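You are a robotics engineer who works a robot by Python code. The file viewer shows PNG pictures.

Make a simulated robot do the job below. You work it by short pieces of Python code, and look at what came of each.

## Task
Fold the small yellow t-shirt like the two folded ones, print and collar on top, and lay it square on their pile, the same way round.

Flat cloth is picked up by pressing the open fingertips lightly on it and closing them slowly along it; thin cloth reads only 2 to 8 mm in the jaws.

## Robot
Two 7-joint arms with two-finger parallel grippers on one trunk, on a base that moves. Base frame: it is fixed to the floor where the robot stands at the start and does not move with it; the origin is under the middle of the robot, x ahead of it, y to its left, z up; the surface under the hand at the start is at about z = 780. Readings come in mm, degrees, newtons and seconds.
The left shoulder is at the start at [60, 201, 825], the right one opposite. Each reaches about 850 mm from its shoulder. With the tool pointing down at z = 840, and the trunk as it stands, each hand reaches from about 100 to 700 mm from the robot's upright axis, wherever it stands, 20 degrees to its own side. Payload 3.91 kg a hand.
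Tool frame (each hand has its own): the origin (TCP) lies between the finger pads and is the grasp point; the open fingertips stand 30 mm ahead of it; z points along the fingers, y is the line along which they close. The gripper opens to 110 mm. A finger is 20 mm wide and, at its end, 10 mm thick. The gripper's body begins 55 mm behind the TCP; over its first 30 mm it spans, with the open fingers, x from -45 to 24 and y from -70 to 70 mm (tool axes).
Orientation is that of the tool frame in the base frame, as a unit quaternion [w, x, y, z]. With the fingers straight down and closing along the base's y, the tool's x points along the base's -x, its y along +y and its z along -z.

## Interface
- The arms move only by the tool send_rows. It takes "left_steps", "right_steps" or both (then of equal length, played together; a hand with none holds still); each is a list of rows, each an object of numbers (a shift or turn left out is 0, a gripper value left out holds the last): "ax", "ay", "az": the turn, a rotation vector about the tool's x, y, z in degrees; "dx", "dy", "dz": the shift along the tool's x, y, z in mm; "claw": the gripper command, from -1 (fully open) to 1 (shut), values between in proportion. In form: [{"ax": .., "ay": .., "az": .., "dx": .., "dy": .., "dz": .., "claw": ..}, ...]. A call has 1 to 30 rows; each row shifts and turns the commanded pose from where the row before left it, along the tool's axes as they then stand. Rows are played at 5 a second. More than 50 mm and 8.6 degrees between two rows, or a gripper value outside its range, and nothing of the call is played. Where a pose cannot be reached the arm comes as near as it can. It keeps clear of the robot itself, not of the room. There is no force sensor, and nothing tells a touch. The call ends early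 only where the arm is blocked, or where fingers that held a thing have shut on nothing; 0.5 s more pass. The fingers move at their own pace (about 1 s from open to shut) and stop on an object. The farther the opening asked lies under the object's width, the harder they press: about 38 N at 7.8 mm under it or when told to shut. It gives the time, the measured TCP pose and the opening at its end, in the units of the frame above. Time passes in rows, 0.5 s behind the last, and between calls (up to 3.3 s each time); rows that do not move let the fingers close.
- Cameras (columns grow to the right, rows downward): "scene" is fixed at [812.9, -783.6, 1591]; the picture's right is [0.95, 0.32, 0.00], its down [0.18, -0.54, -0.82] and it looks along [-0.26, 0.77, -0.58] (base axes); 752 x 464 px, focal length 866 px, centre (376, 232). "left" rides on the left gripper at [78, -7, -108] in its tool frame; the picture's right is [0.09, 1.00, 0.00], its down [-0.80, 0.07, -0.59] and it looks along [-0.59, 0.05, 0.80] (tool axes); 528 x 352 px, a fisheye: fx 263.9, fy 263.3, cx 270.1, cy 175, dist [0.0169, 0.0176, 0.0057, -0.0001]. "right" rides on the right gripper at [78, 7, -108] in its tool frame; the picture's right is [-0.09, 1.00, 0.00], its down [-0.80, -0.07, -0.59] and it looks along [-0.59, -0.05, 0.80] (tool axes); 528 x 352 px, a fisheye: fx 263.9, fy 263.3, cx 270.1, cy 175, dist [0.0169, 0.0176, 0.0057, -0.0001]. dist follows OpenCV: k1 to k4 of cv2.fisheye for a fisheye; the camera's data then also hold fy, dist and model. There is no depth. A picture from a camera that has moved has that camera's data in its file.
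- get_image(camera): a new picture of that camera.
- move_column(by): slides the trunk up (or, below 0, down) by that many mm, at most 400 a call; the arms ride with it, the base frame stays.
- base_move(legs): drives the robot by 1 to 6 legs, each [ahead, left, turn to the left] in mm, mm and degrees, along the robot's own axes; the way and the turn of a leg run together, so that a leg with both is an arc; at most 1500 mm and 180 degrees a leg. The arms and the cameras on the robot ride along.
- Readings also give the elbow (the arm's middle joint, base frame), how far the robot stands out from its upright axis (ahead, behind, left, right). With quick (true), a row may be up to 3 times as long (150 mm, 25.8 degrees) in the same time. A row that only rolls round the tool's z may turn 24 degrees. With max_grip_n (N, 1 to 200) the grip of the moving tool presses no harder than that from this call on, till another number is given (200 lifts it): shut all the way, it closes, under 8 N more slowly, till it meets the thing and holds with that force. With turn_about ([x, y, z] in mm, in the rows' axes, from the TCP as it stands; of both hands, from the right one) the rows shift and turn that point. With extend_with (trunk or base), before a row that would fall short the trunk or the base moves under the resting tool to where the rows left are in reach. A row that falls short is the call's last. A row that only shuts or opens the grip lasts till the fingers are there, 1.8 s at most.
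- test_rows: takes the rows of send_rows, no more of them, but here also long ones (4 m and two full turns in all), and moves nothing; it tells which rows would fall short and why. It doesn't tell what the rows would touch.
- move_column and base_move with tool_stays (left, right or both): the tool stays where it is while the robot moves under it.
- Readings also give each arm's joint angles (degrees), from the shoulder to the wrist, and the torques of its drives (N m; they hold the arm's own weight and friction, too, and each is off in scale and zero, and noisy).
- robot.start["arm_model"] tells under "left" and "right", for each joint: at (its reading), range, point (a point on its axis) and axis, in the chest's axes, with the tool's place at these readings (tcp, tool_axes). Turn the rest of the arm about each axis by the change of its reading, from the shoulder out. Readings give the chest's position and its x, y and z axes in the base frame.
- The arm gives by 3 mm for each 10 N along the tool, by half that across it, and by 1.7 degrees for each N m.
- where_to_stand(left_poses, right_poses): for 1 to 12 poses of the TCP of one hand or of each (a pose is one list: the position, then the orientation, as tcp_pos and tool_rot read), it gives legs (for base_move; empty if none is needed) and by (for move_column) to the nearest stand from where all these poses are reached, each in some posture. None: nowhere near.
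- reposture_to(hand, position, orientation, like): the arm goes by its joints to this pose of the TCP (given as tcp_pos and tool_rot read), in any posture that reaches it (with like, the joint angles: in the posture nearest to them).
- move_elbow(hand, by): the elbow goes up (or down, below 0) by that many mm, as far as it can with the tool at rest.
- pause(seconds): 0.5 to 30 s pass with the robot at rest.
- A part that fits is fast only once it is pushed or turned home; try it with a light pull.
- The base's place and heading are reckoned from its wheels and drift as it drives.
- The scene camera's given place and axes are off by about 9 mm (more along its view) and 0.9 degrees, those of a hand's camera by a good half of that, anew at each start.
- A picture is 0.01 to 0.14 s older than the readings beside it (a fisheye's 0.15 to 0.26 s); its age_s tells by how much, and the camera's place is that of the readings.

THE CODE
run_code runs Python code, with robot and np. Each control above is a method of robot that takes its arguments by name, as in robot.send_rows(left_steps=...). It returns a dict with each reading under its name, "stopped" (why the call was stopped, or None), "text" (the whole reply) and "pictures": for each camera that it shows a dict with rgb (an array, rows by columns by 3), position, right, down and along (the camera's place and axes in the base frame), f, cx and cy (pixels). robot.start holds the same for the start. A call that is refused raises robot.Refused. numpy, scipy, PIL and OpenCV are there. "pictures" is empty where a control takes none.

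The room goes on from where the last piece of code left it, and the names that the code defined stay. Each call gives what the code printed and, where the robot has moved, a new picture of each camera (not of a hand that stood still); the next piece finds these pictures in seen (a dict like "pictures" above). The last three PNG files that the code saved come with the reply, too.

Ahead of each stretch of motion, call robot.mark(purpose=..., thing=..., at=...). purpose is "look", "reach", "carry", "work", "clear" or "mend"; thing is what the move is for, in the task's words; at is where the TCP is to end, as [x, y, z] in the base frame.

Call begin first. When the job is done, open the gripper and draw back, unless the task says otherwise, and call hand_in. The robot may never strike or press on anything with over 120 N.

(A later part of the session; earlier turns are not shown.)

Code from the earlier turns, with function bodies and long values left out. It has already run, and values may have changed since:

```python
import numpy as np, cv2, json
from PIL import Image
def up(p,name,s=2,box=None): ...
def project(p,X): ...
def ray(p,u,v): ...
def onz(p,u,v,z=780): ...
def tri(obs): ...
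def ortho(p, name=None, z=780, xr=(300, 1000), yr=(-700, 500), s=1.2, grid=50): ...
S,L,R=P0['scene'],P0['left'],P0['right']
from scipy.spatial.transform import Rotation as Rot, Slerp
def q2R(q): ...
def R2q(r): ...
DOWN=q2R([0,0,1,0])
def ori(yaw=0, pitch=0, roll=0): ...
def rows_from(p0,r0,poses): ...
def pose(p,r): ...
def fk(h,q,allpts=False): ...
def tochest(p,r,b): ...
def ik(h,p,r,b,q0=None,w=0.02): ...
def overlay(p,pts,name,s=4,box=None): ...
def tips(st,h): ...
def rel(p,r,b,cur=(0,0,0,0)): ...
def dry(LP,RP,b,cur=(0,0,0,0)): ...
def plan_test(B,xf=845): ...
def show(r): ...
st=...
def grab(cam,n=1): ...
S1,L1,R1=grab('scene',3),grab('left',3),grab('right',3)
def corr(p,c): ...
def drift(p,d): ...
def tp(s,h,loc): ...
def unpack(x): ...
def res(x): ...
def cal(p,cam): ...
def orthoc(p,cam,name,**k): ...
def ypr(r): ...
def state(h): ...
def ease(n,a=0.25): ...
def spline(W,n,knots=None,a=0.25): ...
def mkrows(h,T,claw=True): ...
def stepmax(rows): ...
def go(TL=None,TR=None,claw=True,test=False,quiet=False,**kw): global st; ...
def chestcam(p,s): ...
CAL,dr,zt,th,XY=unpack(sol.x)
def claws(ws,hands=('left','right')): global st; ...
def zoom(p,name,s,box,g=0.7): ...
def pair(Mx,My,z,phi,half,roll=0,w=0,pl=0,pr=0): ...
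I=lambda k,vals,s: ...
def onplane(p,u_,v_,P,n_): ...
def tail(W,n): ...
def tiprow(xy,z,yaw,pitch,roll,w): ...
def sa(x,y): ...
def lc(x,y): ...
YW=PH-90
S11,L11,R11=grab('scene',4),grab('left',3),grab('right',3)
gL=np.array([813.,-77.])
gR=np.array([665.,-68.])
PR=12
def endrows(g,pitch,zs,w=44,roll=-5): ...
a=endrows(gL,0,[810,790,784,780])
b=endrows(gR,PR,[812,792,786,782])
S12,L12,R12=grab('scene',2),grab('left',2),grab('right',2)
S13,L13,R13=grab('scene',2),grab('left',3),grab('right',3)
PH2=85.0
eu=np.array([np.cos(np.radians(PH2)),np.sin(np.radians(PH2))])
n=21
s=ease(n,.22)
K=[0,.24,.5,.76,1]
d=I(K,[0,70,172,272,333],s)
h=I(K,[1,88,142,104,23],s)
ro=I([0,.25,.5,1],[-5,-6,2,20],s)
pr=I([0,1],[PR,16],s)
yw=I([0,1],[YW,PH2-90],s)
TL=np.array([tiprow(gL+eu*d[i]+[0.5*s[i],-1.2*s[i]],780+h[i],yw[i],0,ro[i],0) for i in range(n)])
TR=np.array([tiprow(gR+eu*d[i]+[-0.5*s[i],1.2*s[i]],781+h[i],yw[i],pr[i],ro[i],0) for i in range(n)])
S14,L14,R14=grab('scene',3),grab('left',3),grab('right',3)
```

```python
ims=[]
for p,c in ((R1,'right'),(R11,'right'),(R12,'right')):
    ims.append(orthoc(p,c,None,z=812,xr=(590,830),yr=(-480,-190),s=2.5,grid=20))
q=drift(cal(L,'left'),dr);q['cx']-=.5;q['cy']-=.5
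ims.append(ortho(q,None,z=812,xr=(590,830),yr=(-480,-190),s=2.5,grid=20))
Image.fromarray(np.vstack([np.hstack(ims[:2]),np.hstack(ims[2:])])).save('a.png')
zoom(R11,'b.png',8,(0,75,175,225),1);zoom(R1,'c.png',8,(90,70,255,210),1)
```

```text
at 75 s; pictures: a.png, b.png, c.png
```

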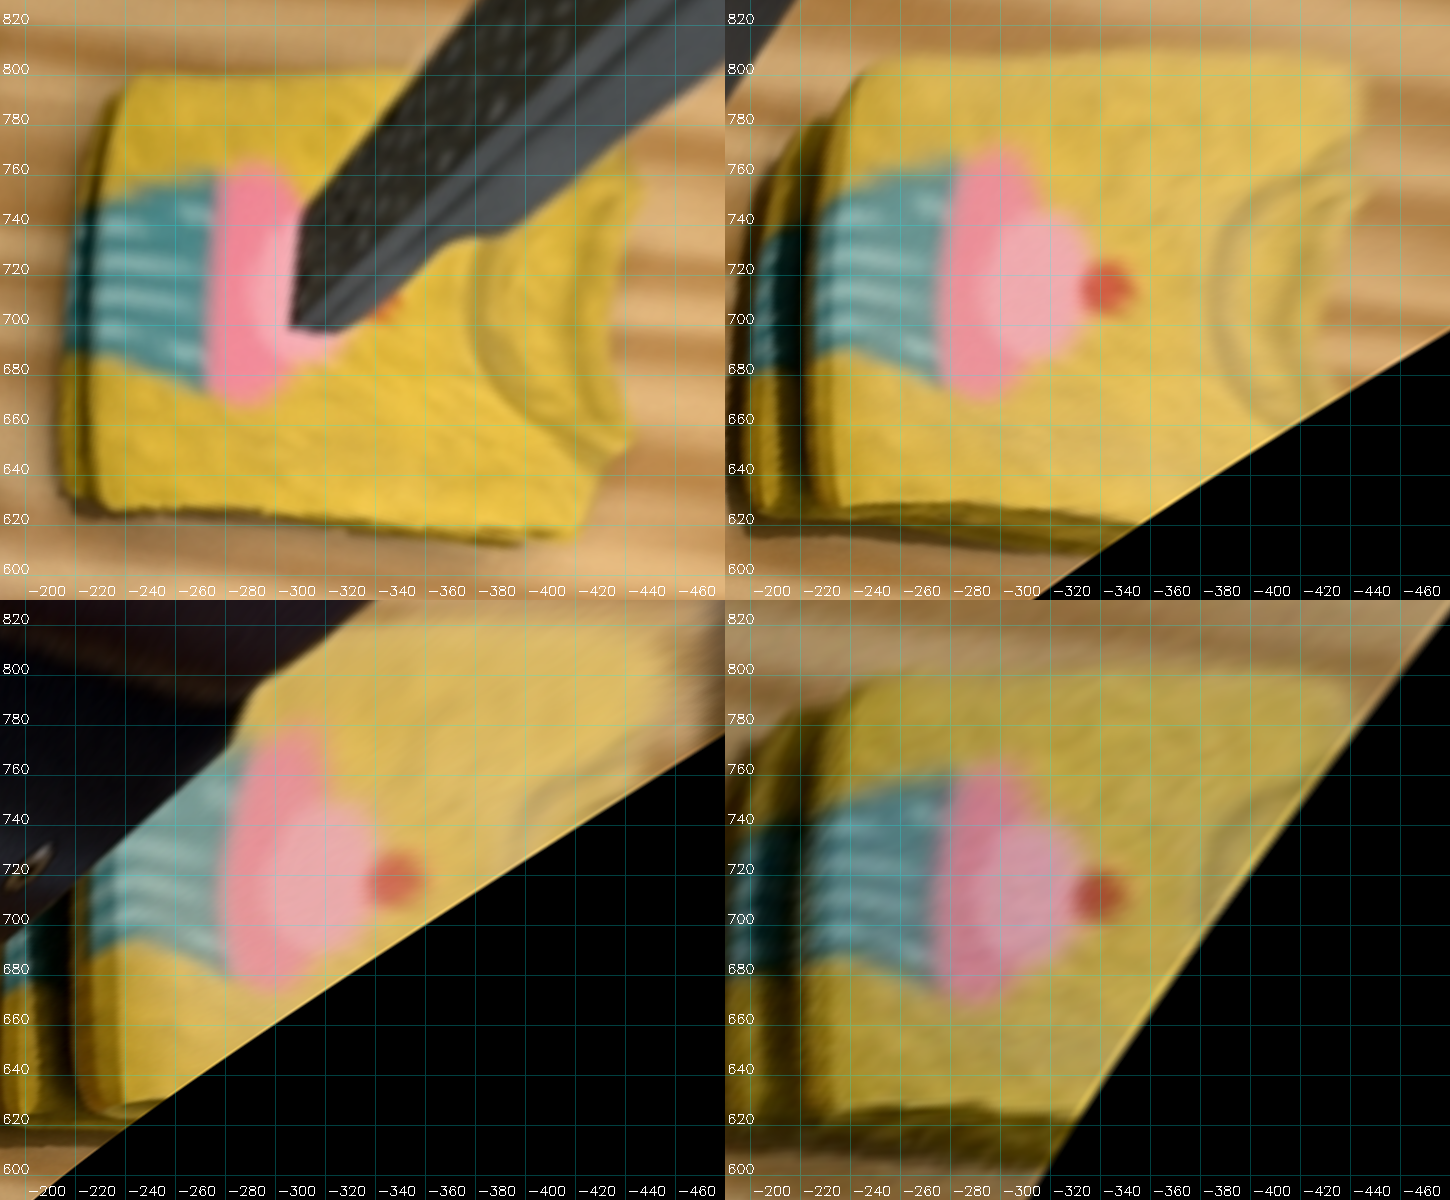

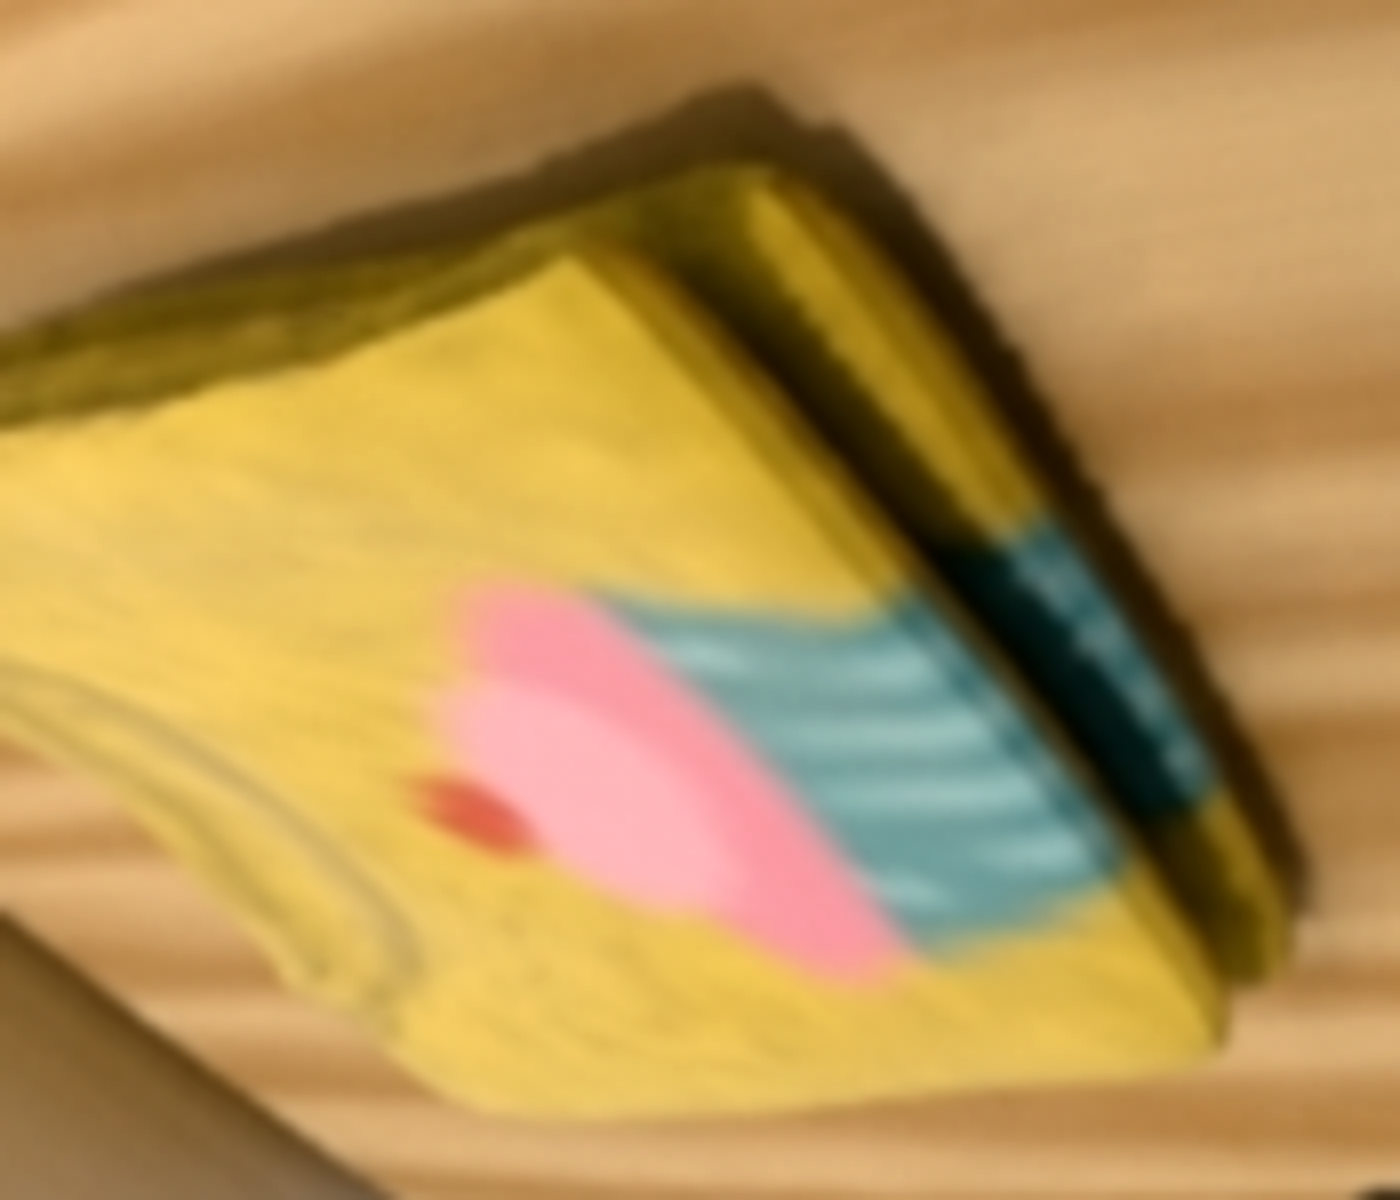

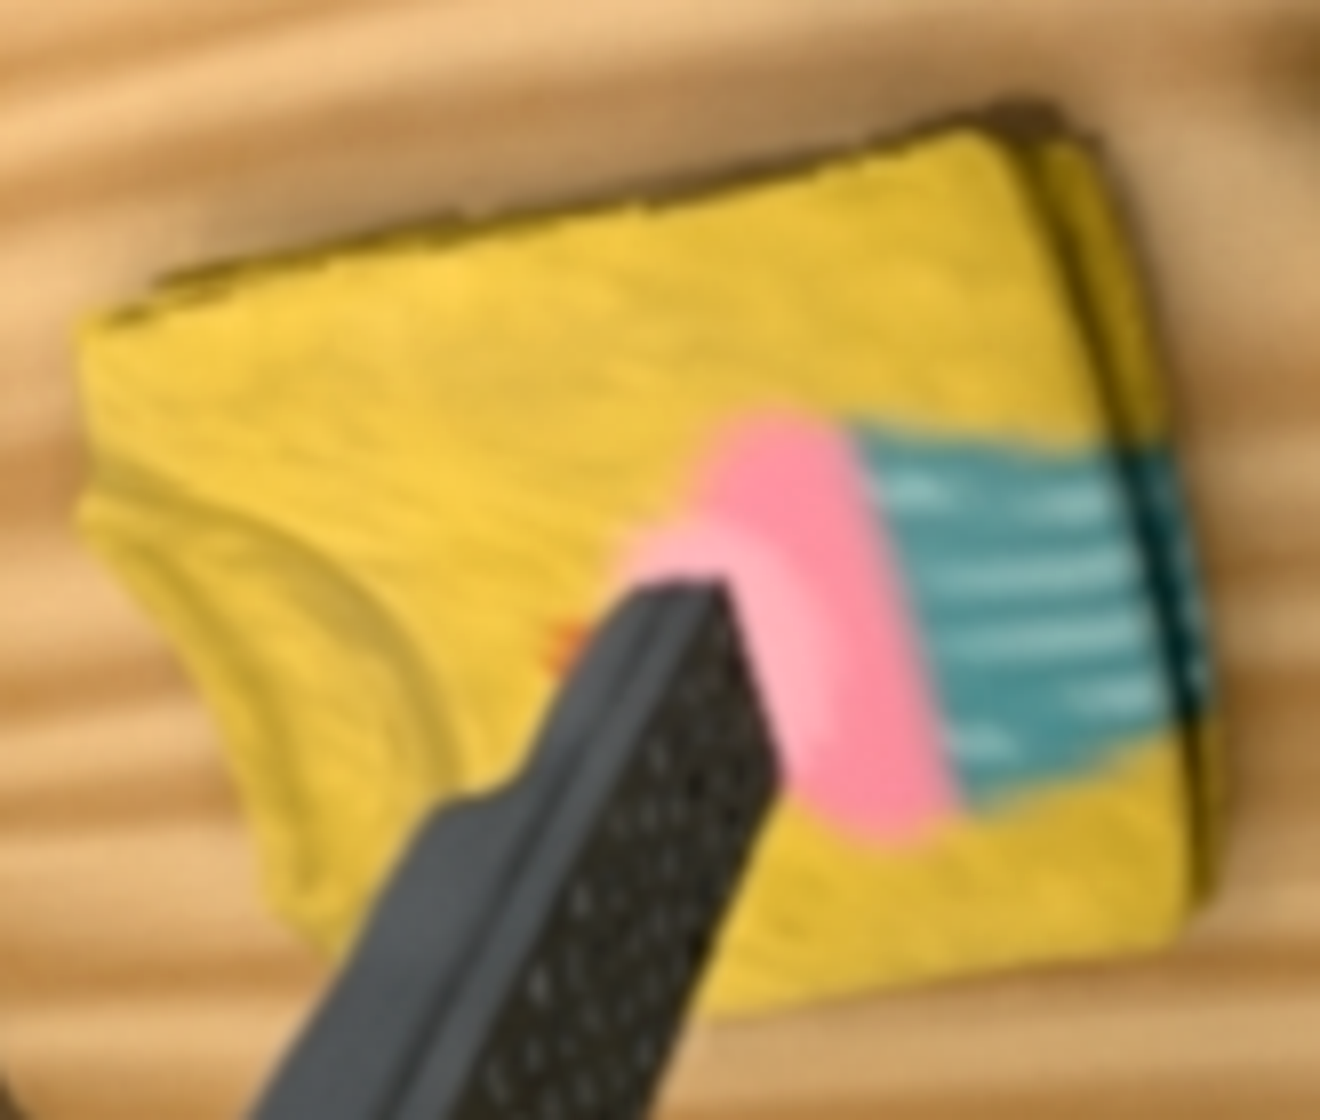

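```python
robot.mark(purpose='clear',thing='small yellow t-shirt: let go of the hem and brush it flat',at=[848,320,850])
Y2=PH2-90
oL=gL+[0.5,-1.2];oR=gR+[-0.5,1.2]
seq=[(339,22,20,0),(339,22,20,22),(346,20,15,22),(357,17.5,9,22),(370,16,4,22),(383,15.5,0,22),(396,16,-2,22),(405,26,-3,24),(405,52,-3,30)]
TL=np.array([tiprow(oL+eu*d,780+h,Y2,0,r,w) for d,h,r,w in seq])
TR=np.array([tiprow(oR+eu*d,782+h,Y2,16,r,w) for d,h,r,w in seq])
TL2=tail([TL[-1],[843,280,905,Y2,0,-3,40],[830,130,925,Y2,0,-4,48]],9)
TR2=tail([TR[-1],[688,290,905,Y2,15,-3,40],[676,140,925,Y2,14,-4,48]],9)
go(np.vstack([TL,TL2]),np.vstack([TR,TR2]))
st15=st
S15,L15,R15=grab('scene',4),grab('left',3),grab('right',3)
orthoc(L15,'left','l.png',z=797,xr=(620,920),yr=(40,400),s=3.2,grid=20);orthoc(R15,'right','r.png',z=797,xr=(620,920),yr=(40,400),s=3.2,grid=20)
zoom(S15,'a.png',7,(455,230,655,385),1)
```

```text
{'left_steps': (18, (np.float64(31.3), np.float64(6.0))), 'right_steps': (18, (np.float64(31.2), np.float64(6.0)))}
left err [-1.4  0.   1.1] ang [-0.2  0.2  0.1]
right err [-0.4  0.1  1.9] ang [0.  0.1 0.3]
None t 79.5
left [828.6, 130.0, 926.1] [0.003, 0.045, 0.998, 0.034] w 46.0 q [-7.5, 54.4, 5.4, 68.8, -31.2, 65.0, 26.9] tq [-7.88, -17.47, 2.53, -6.89, 0.03, -0.13, -0.03] el [582.0, 257.0, 1271.0]
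right [675.6, 140.1, 926.9] [0.124, 0.039, 0.991, 0.027] w 47.6 q [-55.3, 55.6, -16.4, 91.1, -13.0, 36.4, 52.5] tq [-4.69, -13.66, -0.02, -5.46, -0.09, -0.04, 0.01] el [440.0, -17.0, 1332.0]
base [225.9, 58.5, -5.8] chest [230.3, 56.9, 1073.8] [640.0, 290.0, 310.0, 300.0]
at 79 s; pictures: scene, right, left, l.png, r.png, a.png
```

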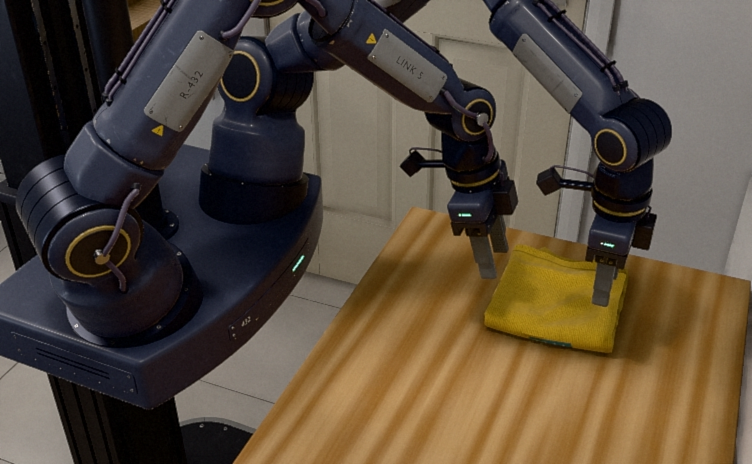

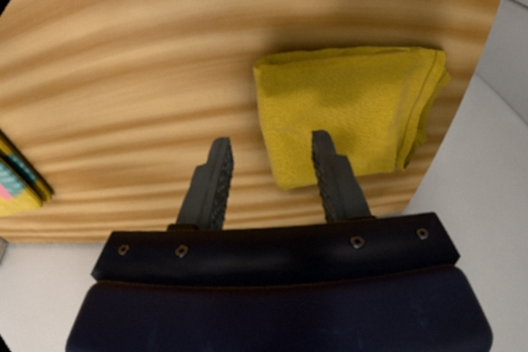

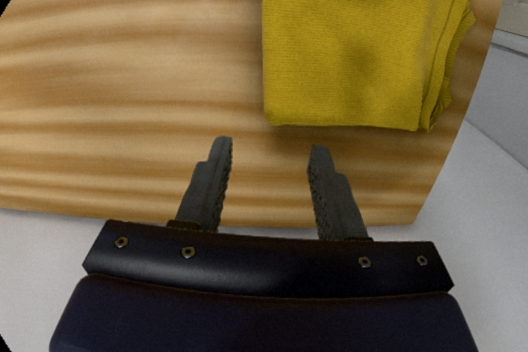

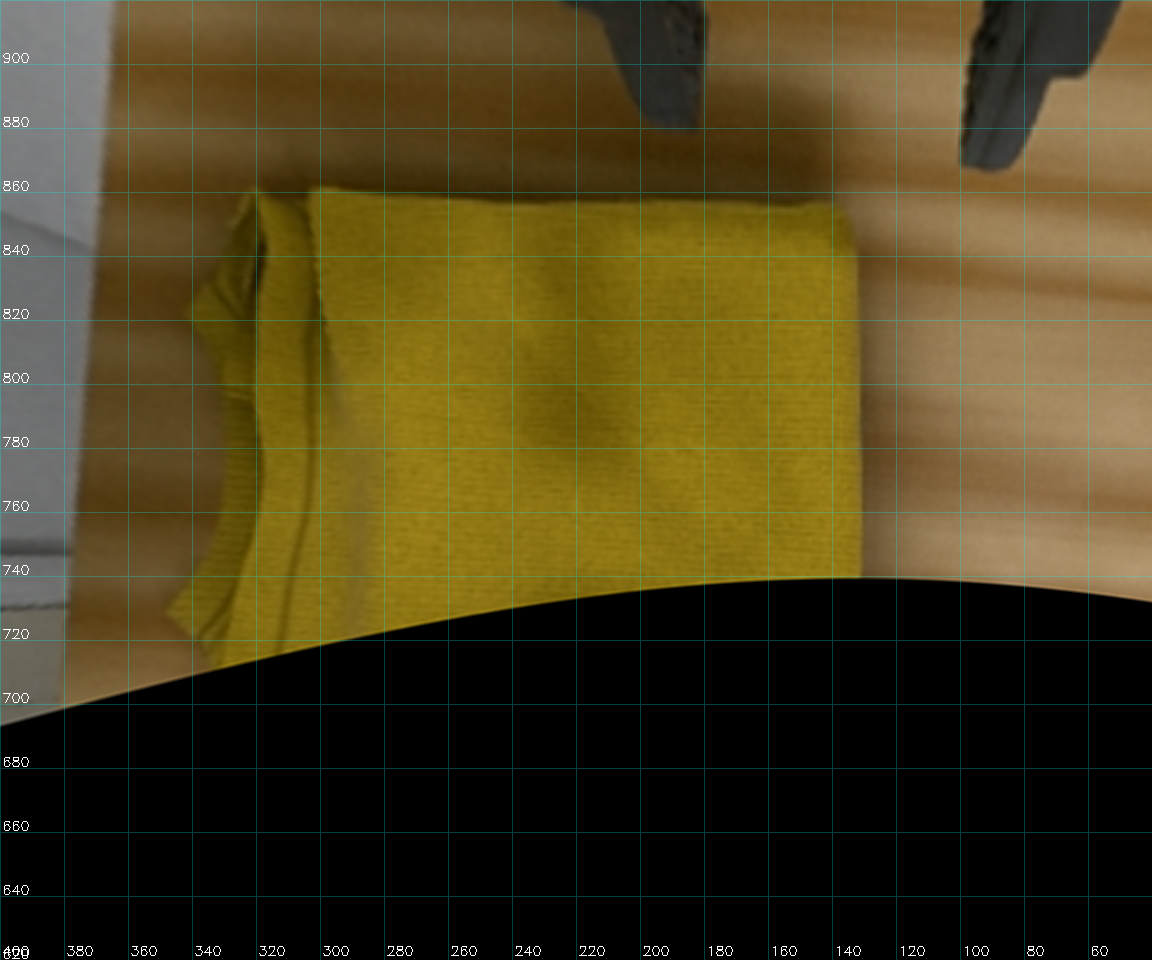

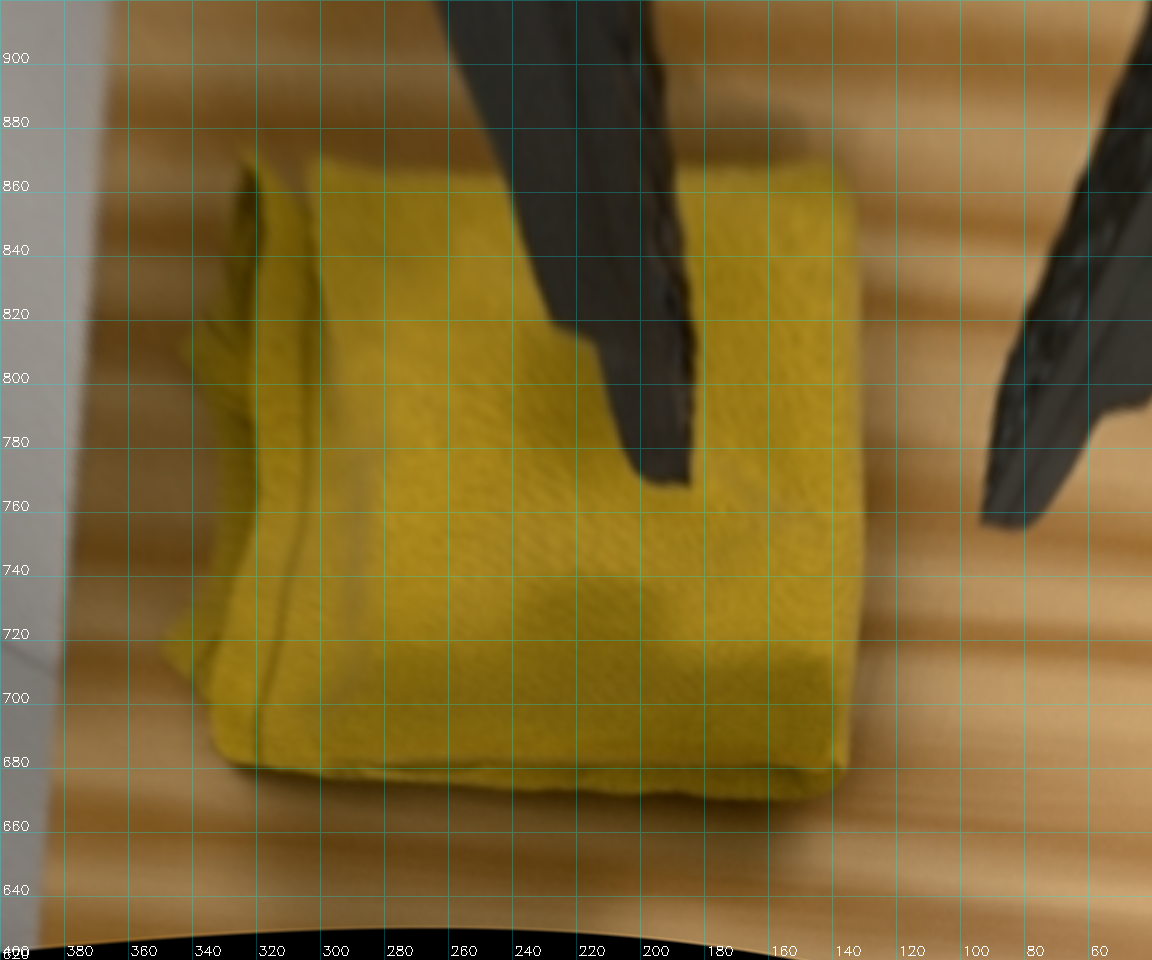

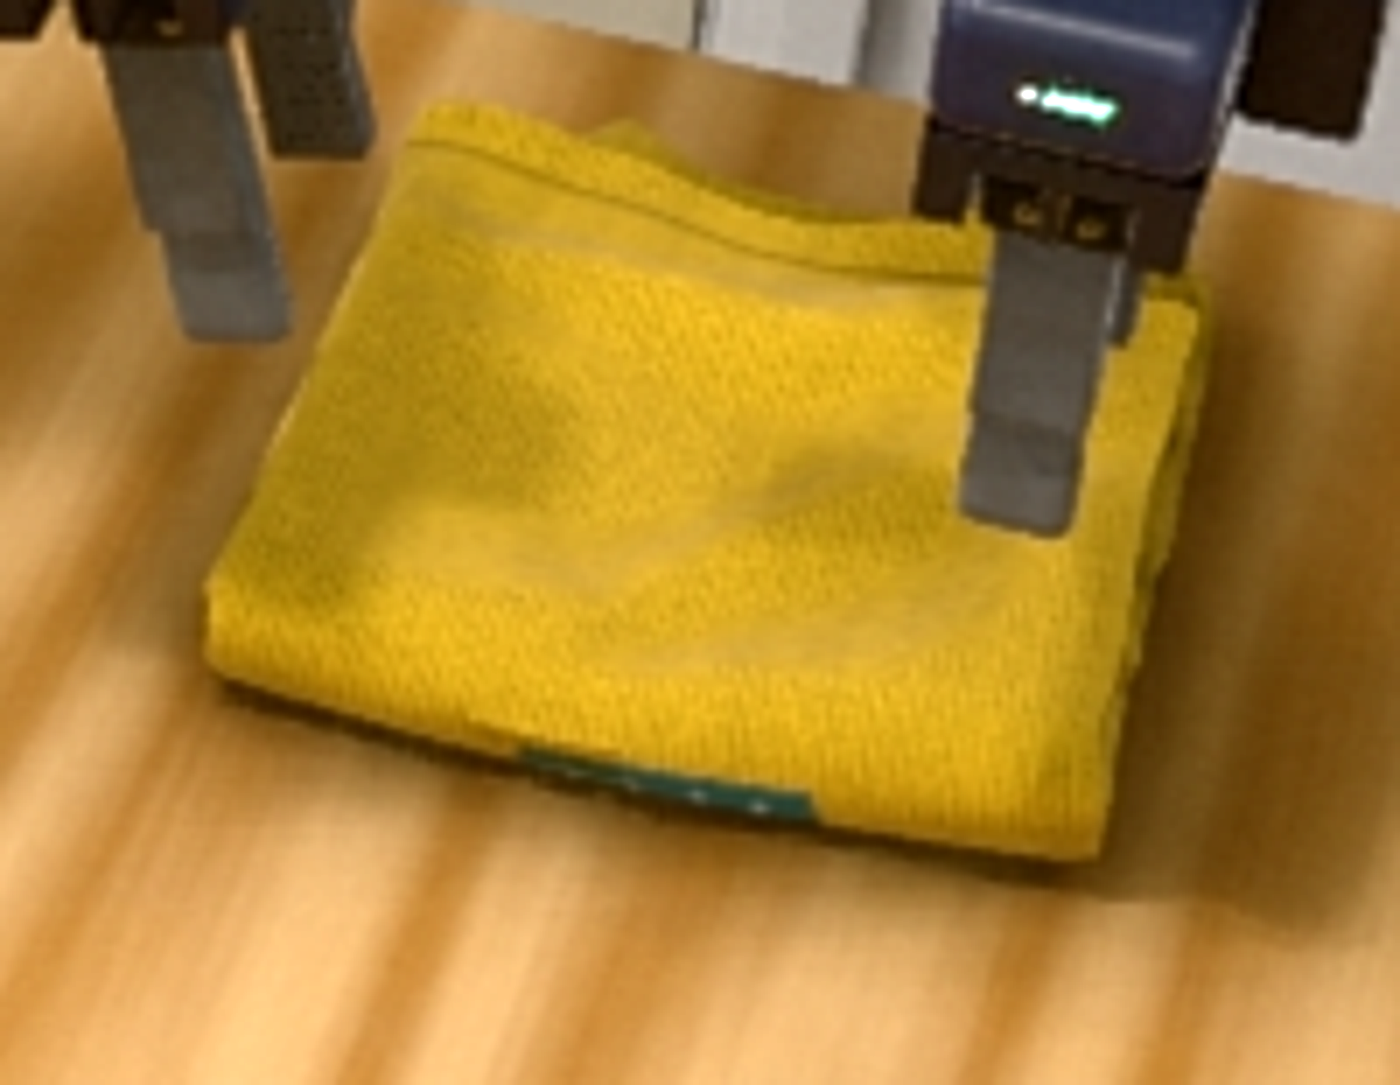

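```python
Sc,Lc,Rc=cal(S15,'scene'),cal(L15,'left'),cal(R15,'right')
def fromo(p,px,py,z=797,xr=920,yr=400,s=3.2):
    X=np.array([xr-py/s,yr-px/s,z]);u_,v_=project(p,X);return (p,u_,v_)
def sa(x,y): return (Sc,455+x/7,230+y/7)
print('collar near',tri([fromo(Lc,166,610),fromo(Rc,163,645),sa(632,118)]))
print('collar far',tri([fromo(Lc,186,315),fromo(Rc,180,350)]))
print('near top corner',tri([fromo(Rc,843,766),sa(208,582)]))
print('hem near',tri([fromo(Rc,258,762),sa(408,143)]))
print('far wrinkle',tri([fromo(Lc,310,190),fromo(Rc,310,158),sa(1195,312)]))
print('far top corner',tri([fromo(Lc,830,205),fromo(Rc,828,163)]))
for x,y in [(522,746),(815,797)]:
    print('teal',np.round(onplane(Sc,*sa(x,y)[1:],np.array([0,131.5,0]),np.array([0,1,0])),1))
zoom(R15,'r.png',6,(235,25,470,205),1);zoom(S15,'a.png',12,(475,290,625,365),1)
```

```text
collar near (array([728.18053855, 362.04158421, 783.23773436]), [array([ 0.4, -0.1]), array([0.1, 0.2]), array([-0.1,  0.4])])
collar far (array([826.46643509, 356.30128536, 782.36604152]), [array([0.4, 0.1]), array([-0.3, -0.1])])
near top corner (array([674.71406743, 137.84775571, 810.99676485]), [array([0.9, 1.1]), array([-0.8,  0.4])])
hem near (array([683.01042356, 321.09468486, 795.01963547]), [array([0.1, 0.1]), array([-0.1,  0.1])])
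far wrinkle (array([855.9636899 , 295.48455295, 807.22191838]), [array([0.1, 0.3]), array([-0.1, -0.2]), array([-0.1, -0.1])])
far top corner (array([849.5528497 , 140.64109326, 810.89994033]), [array([1.2, 0.2]), array([-0.8, -0. ])])
teal [741.9 131.5 791.8]
teal [799.3 131.5 794.3]
at 79 s; pictures: r.png, a.png
```

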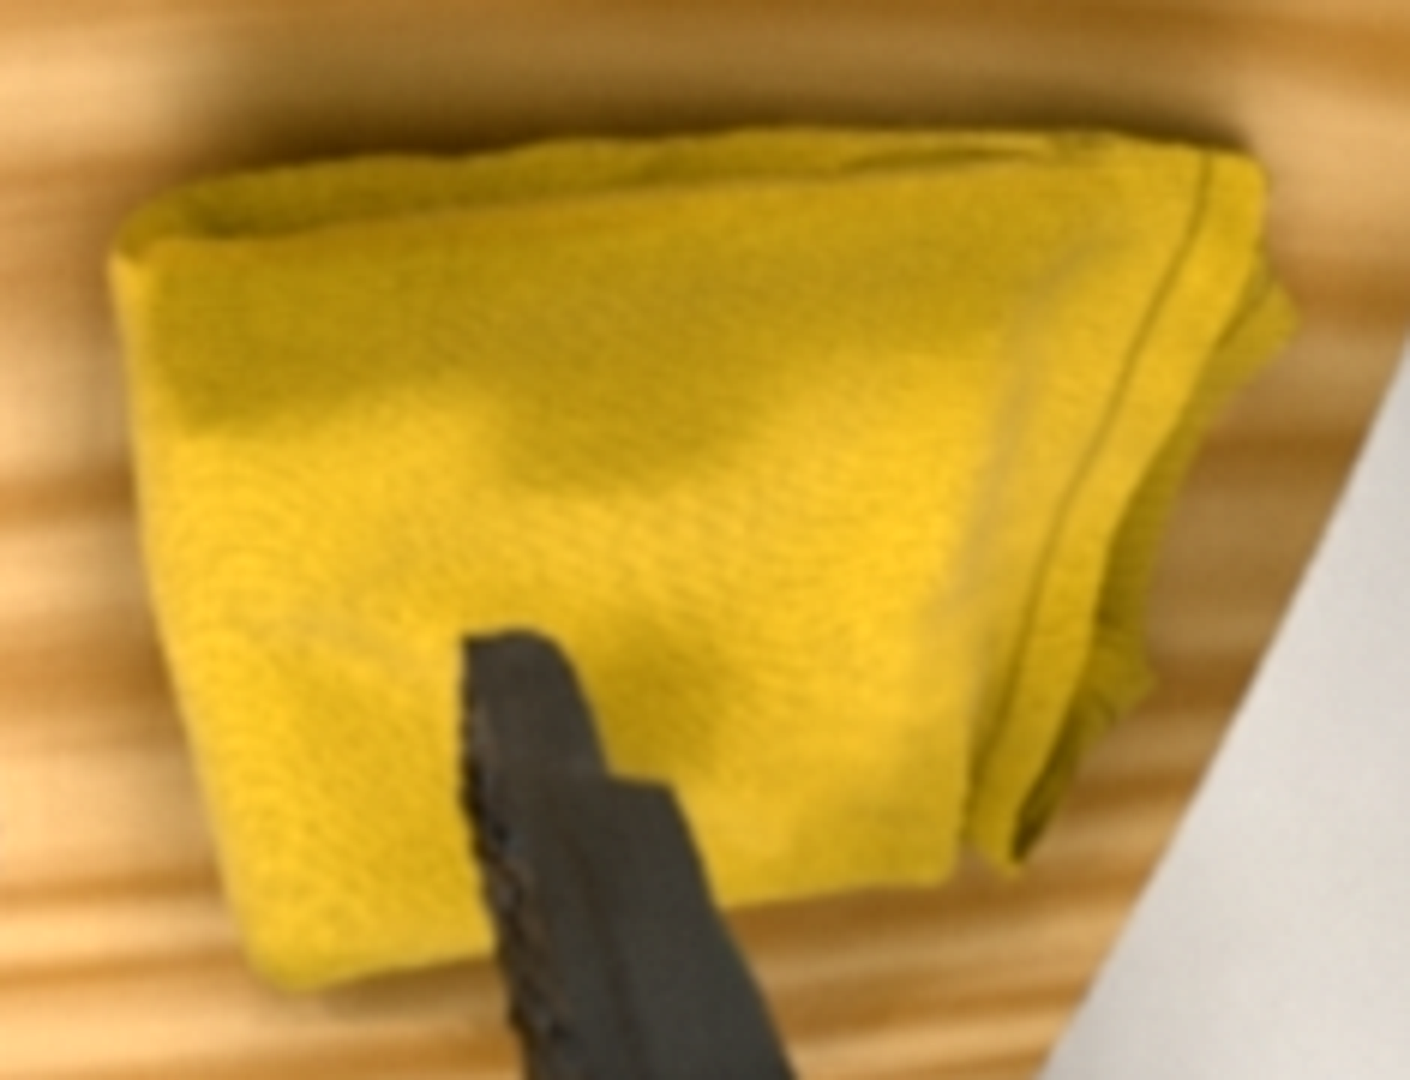

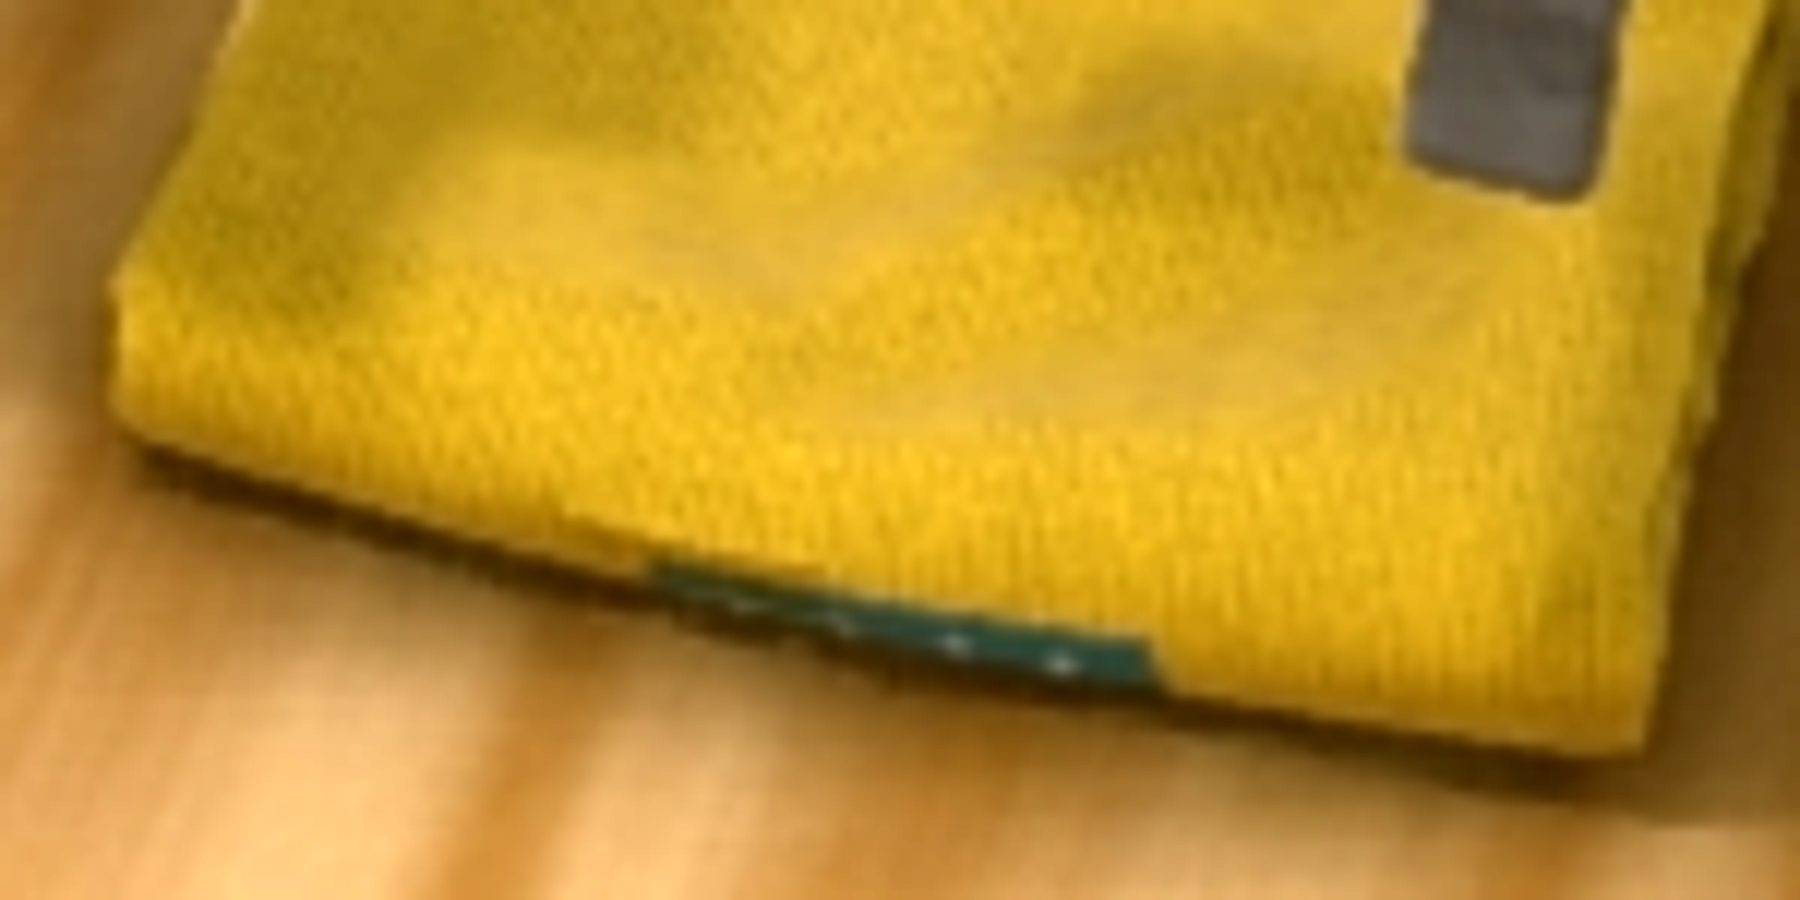

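```python
def ori2(yaw,roll,pitch): return Rot.from_euler('z',yaw,degrees=True)*DOWN*Rot.from_euler('x',roll,degrees=True)*Rot.from_euler('y',-pitch,degrees=True)
def row2(P,yaw,roll,pitch,w,loc=(0,0,30)):
    r=ori2(yaw,roll,pitch);return np.r_[np.array(P,float)-r.apply(loc),ypr(r),w]
def lowest(T):
    r=ori(*T[3:6]);w=T[6]
    f=min((T[:3]+r.apply([x,sg*(w/2+8),30]))[2] for x in (-9,9) for sg in (-1,1))
    b=min((T[:3]+r.apply([x,y,z]))[2] for x in (-45,24) for y in (-70,70) for z in (-55,-85))
    return round(f,1),round(b,1)
Y3=-2.5;RO=-41;PR=10
def bite(x,y,pitch,w,back=0,up=0):
    T=row2([x,y,790],Y3,RO,pitch,w,(0,-w/2,30));T[2]+=780.8-lowest(T)[0]
    T[:3]+=-back*ori(*T[3:6]).apply([0,0,1])+[0,0,up];return T
bL=bite(836,137.5,0,32);bR=bite(688,141,PR,28)
print(bL,lowest(bL),bR,lowest(bR))
def appr(h,x,y,pitch,w):
    W=[state(h),bite(x,y-14,pitch,w,35,22),bite(x,y-10,pitch,w,10,0),bite(x,y,pitch,w)]
    return spline(W,13,knots=[0,.62,.86,1],a=.22)
TL=appr('left',836,137.5,0,32);TR=appr('right',688,141,PR,28)
print(np.round(TL,1));print([lowest(t) for t in TR])
go(TL,TR,test=True)
cur=(225.9,58.5,-5.8,249)
for Bn in [(200,-215,-28,249),(205,-230,-22,249),(195,-200,-33,249)]:
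    print(Bn)
    def pr_(P,ro,pi):
        T=row2(P,-3,ro,pi,0);return (T[:3],ori(*T[3:6]))
    dry([pr_([787,-400,1080],0,0),pr_([782,-460,1000],0,0),pr_([790,-330,920],20,0),pr_([794,-235,830],50,0),pr_([798,-170,870],50,0)],
        [pr_([639,-392,1080],0,PR),pr_([634,-452,1000],0,PR),pr_([642,-322,920],20,PR),pr_([646,-227,830],50,PR),pr_([650,-162,870],50,PR)],Bn,cur)
```

```text
[835.66821272 129.90082204 819.13823187  -2.5         -0.
 -41.          32.        ] (np.float64(780.8), np.float64(814.7)) [682.41092834 132.41879806 818.68214178  -9.09869735   7.5304999
 -41.43474393  28.        ] (np.float64(780.8), np.float64(810.5))
[[830.2 127.2 924.3  -4.9   0.   -5.8  45.3]
 [830.7 119.8 921.9  -4.5   0.  -10.9  43.4]
 [831.6 109.9 916.5  -4.    0.  -18.7  40.4]
 [832.4 101.9 908.5  -3.5   0.  -26.6  37.4]
 [833.2  96.9 898.9  -3.    0.  -33.   35. ]
 [833.8  94.2 888.1  -2.7   0.  -37.7  33.3]
 [834.4  93.1 876.3  -2.5   0.  -40.4  32.2]
 [834.8  93.4 863.5  -2.5   0.  -41.   32. ]
 [835.1 100.8 844.4  -2.5   0.  -41.   32. ]
 [835.3 111.8 828.1  -2.5   0.  -41.   32. ]
 [835.5 121.2 821.7  -2.5   0.  -41.   32. ]
 [835.6 127.7 819.5  -2.5   0.  -41.   32. ]
 [835.7 129.9 819.1  -2.5   0.  -41.   32. ]]
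[(np.float64(890.1), np.float64(964.9)), (np.float64(885.4), np.float64(956.1)), (np.float64(877.6), np.float64(940.1)), (np.float64(868.5), np.float64(920.9)), (np.float64(859.0), np.float64(901.9)), (np.float64(848.7), np.float64(884.0)), (np.float64(837.5), np.float64(868.2)), (np.float64(824.8), np.float64(854.5)), (np.float64(805.7), np.float64(835.5)), (np.float64(789.6), np.float64(819.3)), (np.float64(783.3), np.float64(813.0)), (np.float64(781.1), np.float64(810.8)), (np.float64(780.8), np.float64(810.5))]
{'left_steps': (13, (np.float64(20.5), np.float64(7.9))), 'right_steps': (13, (np.float64(20.4), np.float64(8.0)))}
TEST: every row is in reach
(200, -215, -28, 249)
every row is in reach
(205, -230, -22, 249)
every row is in reach
(195, -200, -33, 249)
left hand would fall short: row 5 (row 5: the arm would meet the other arm; short by 30.0 mm and 0.0 degrees; another posture of the arm reaches the last pose; with extend_with the robot looks for a place from which the rows are in reach)
at 79 s; pictures: scene
```

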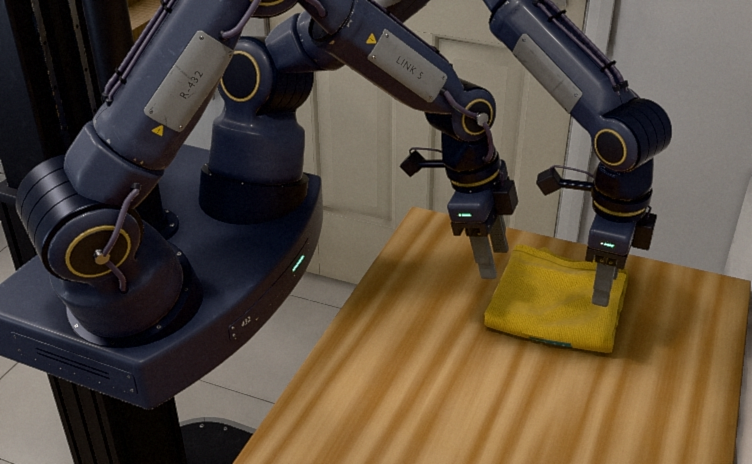

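```python
RO=-48
def appr(h,x,y,pitch,w):
    W=[state(h),bite(x,y-14,pitch,w,35,26),bite(x,y-12,pitch,w,8,0),bite(x,y,pitch,w)]
    return spline(W,15,knots=[0,.64,.86,1],a=.22)
TL=appr('left',836,138.5,0,35);TR=appr('right',688,140.5,PR,34)
print(lowest(TL[-1]),lowest(TR[-1]),min(lowest(t)[0] for t in TR))
robot.mark(purpose='reach',thing='folded yellow t-shirt, its folded edge',at=[float(a) for a in TL[-1][:3]])
go(TL,TR)
S16,L16,R16=grab('scene',3),grab('left',3),grab('right',3)
zoom(L16,'l.png',4,(130,20,480,250));zoom(R16,'r.png',5,(150,50,450,240));zoom(S16,'a.png',6,(430,230,660,400),1)
```

```text
(np.float64(780.8), np.float64(804.6)) (np.float64(780.8), np.float64(801.6)) 780.8
{'left_steps': (15, (np.float64(23.1), np.float64(8.5))), 'right_steps': (15, (np.float64(23.1), np.float64(8.6)))}
left err [-1.  -1.8  2. ] ang [ 0.  -0.1  0.3]
right err [-0.4  0.2  1.5] ang [-0.2 -0.1 -0.1]
None t 83.4
left [834.5, 126.1, 821.8] [0.008, 0.02, 0.914, 0.404] w 37.2 q [-22.0, 86.0, -12.1, 46.4, -48.8, 84.7, 43.9] tq [-6.09, -18.67, -0.94, -6.24, -0.71, 0.85, -0.02] el [608.0, 109.0, 1140.0]
right [681.9, 130.4, 821.7] [0.088, 0.057, 0.909, 0.404] w 33.8 q [4.6, 71.7, 29.0, 101.8, -9.7, -1.3, 12.2] tq [-6.58, -13.96, 5.64, -1.56, 0.07, -0.29, 0.06] el [579.0, -243.0, 1165.1]
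base [225.9, 58.5, -5.8] chest [230.4, 55.5, 1074.4] [660.0, 290.0, 290.0, 330.0]
at 83 s; pictures: scene, right, left, l.png, r.png, a.png
```

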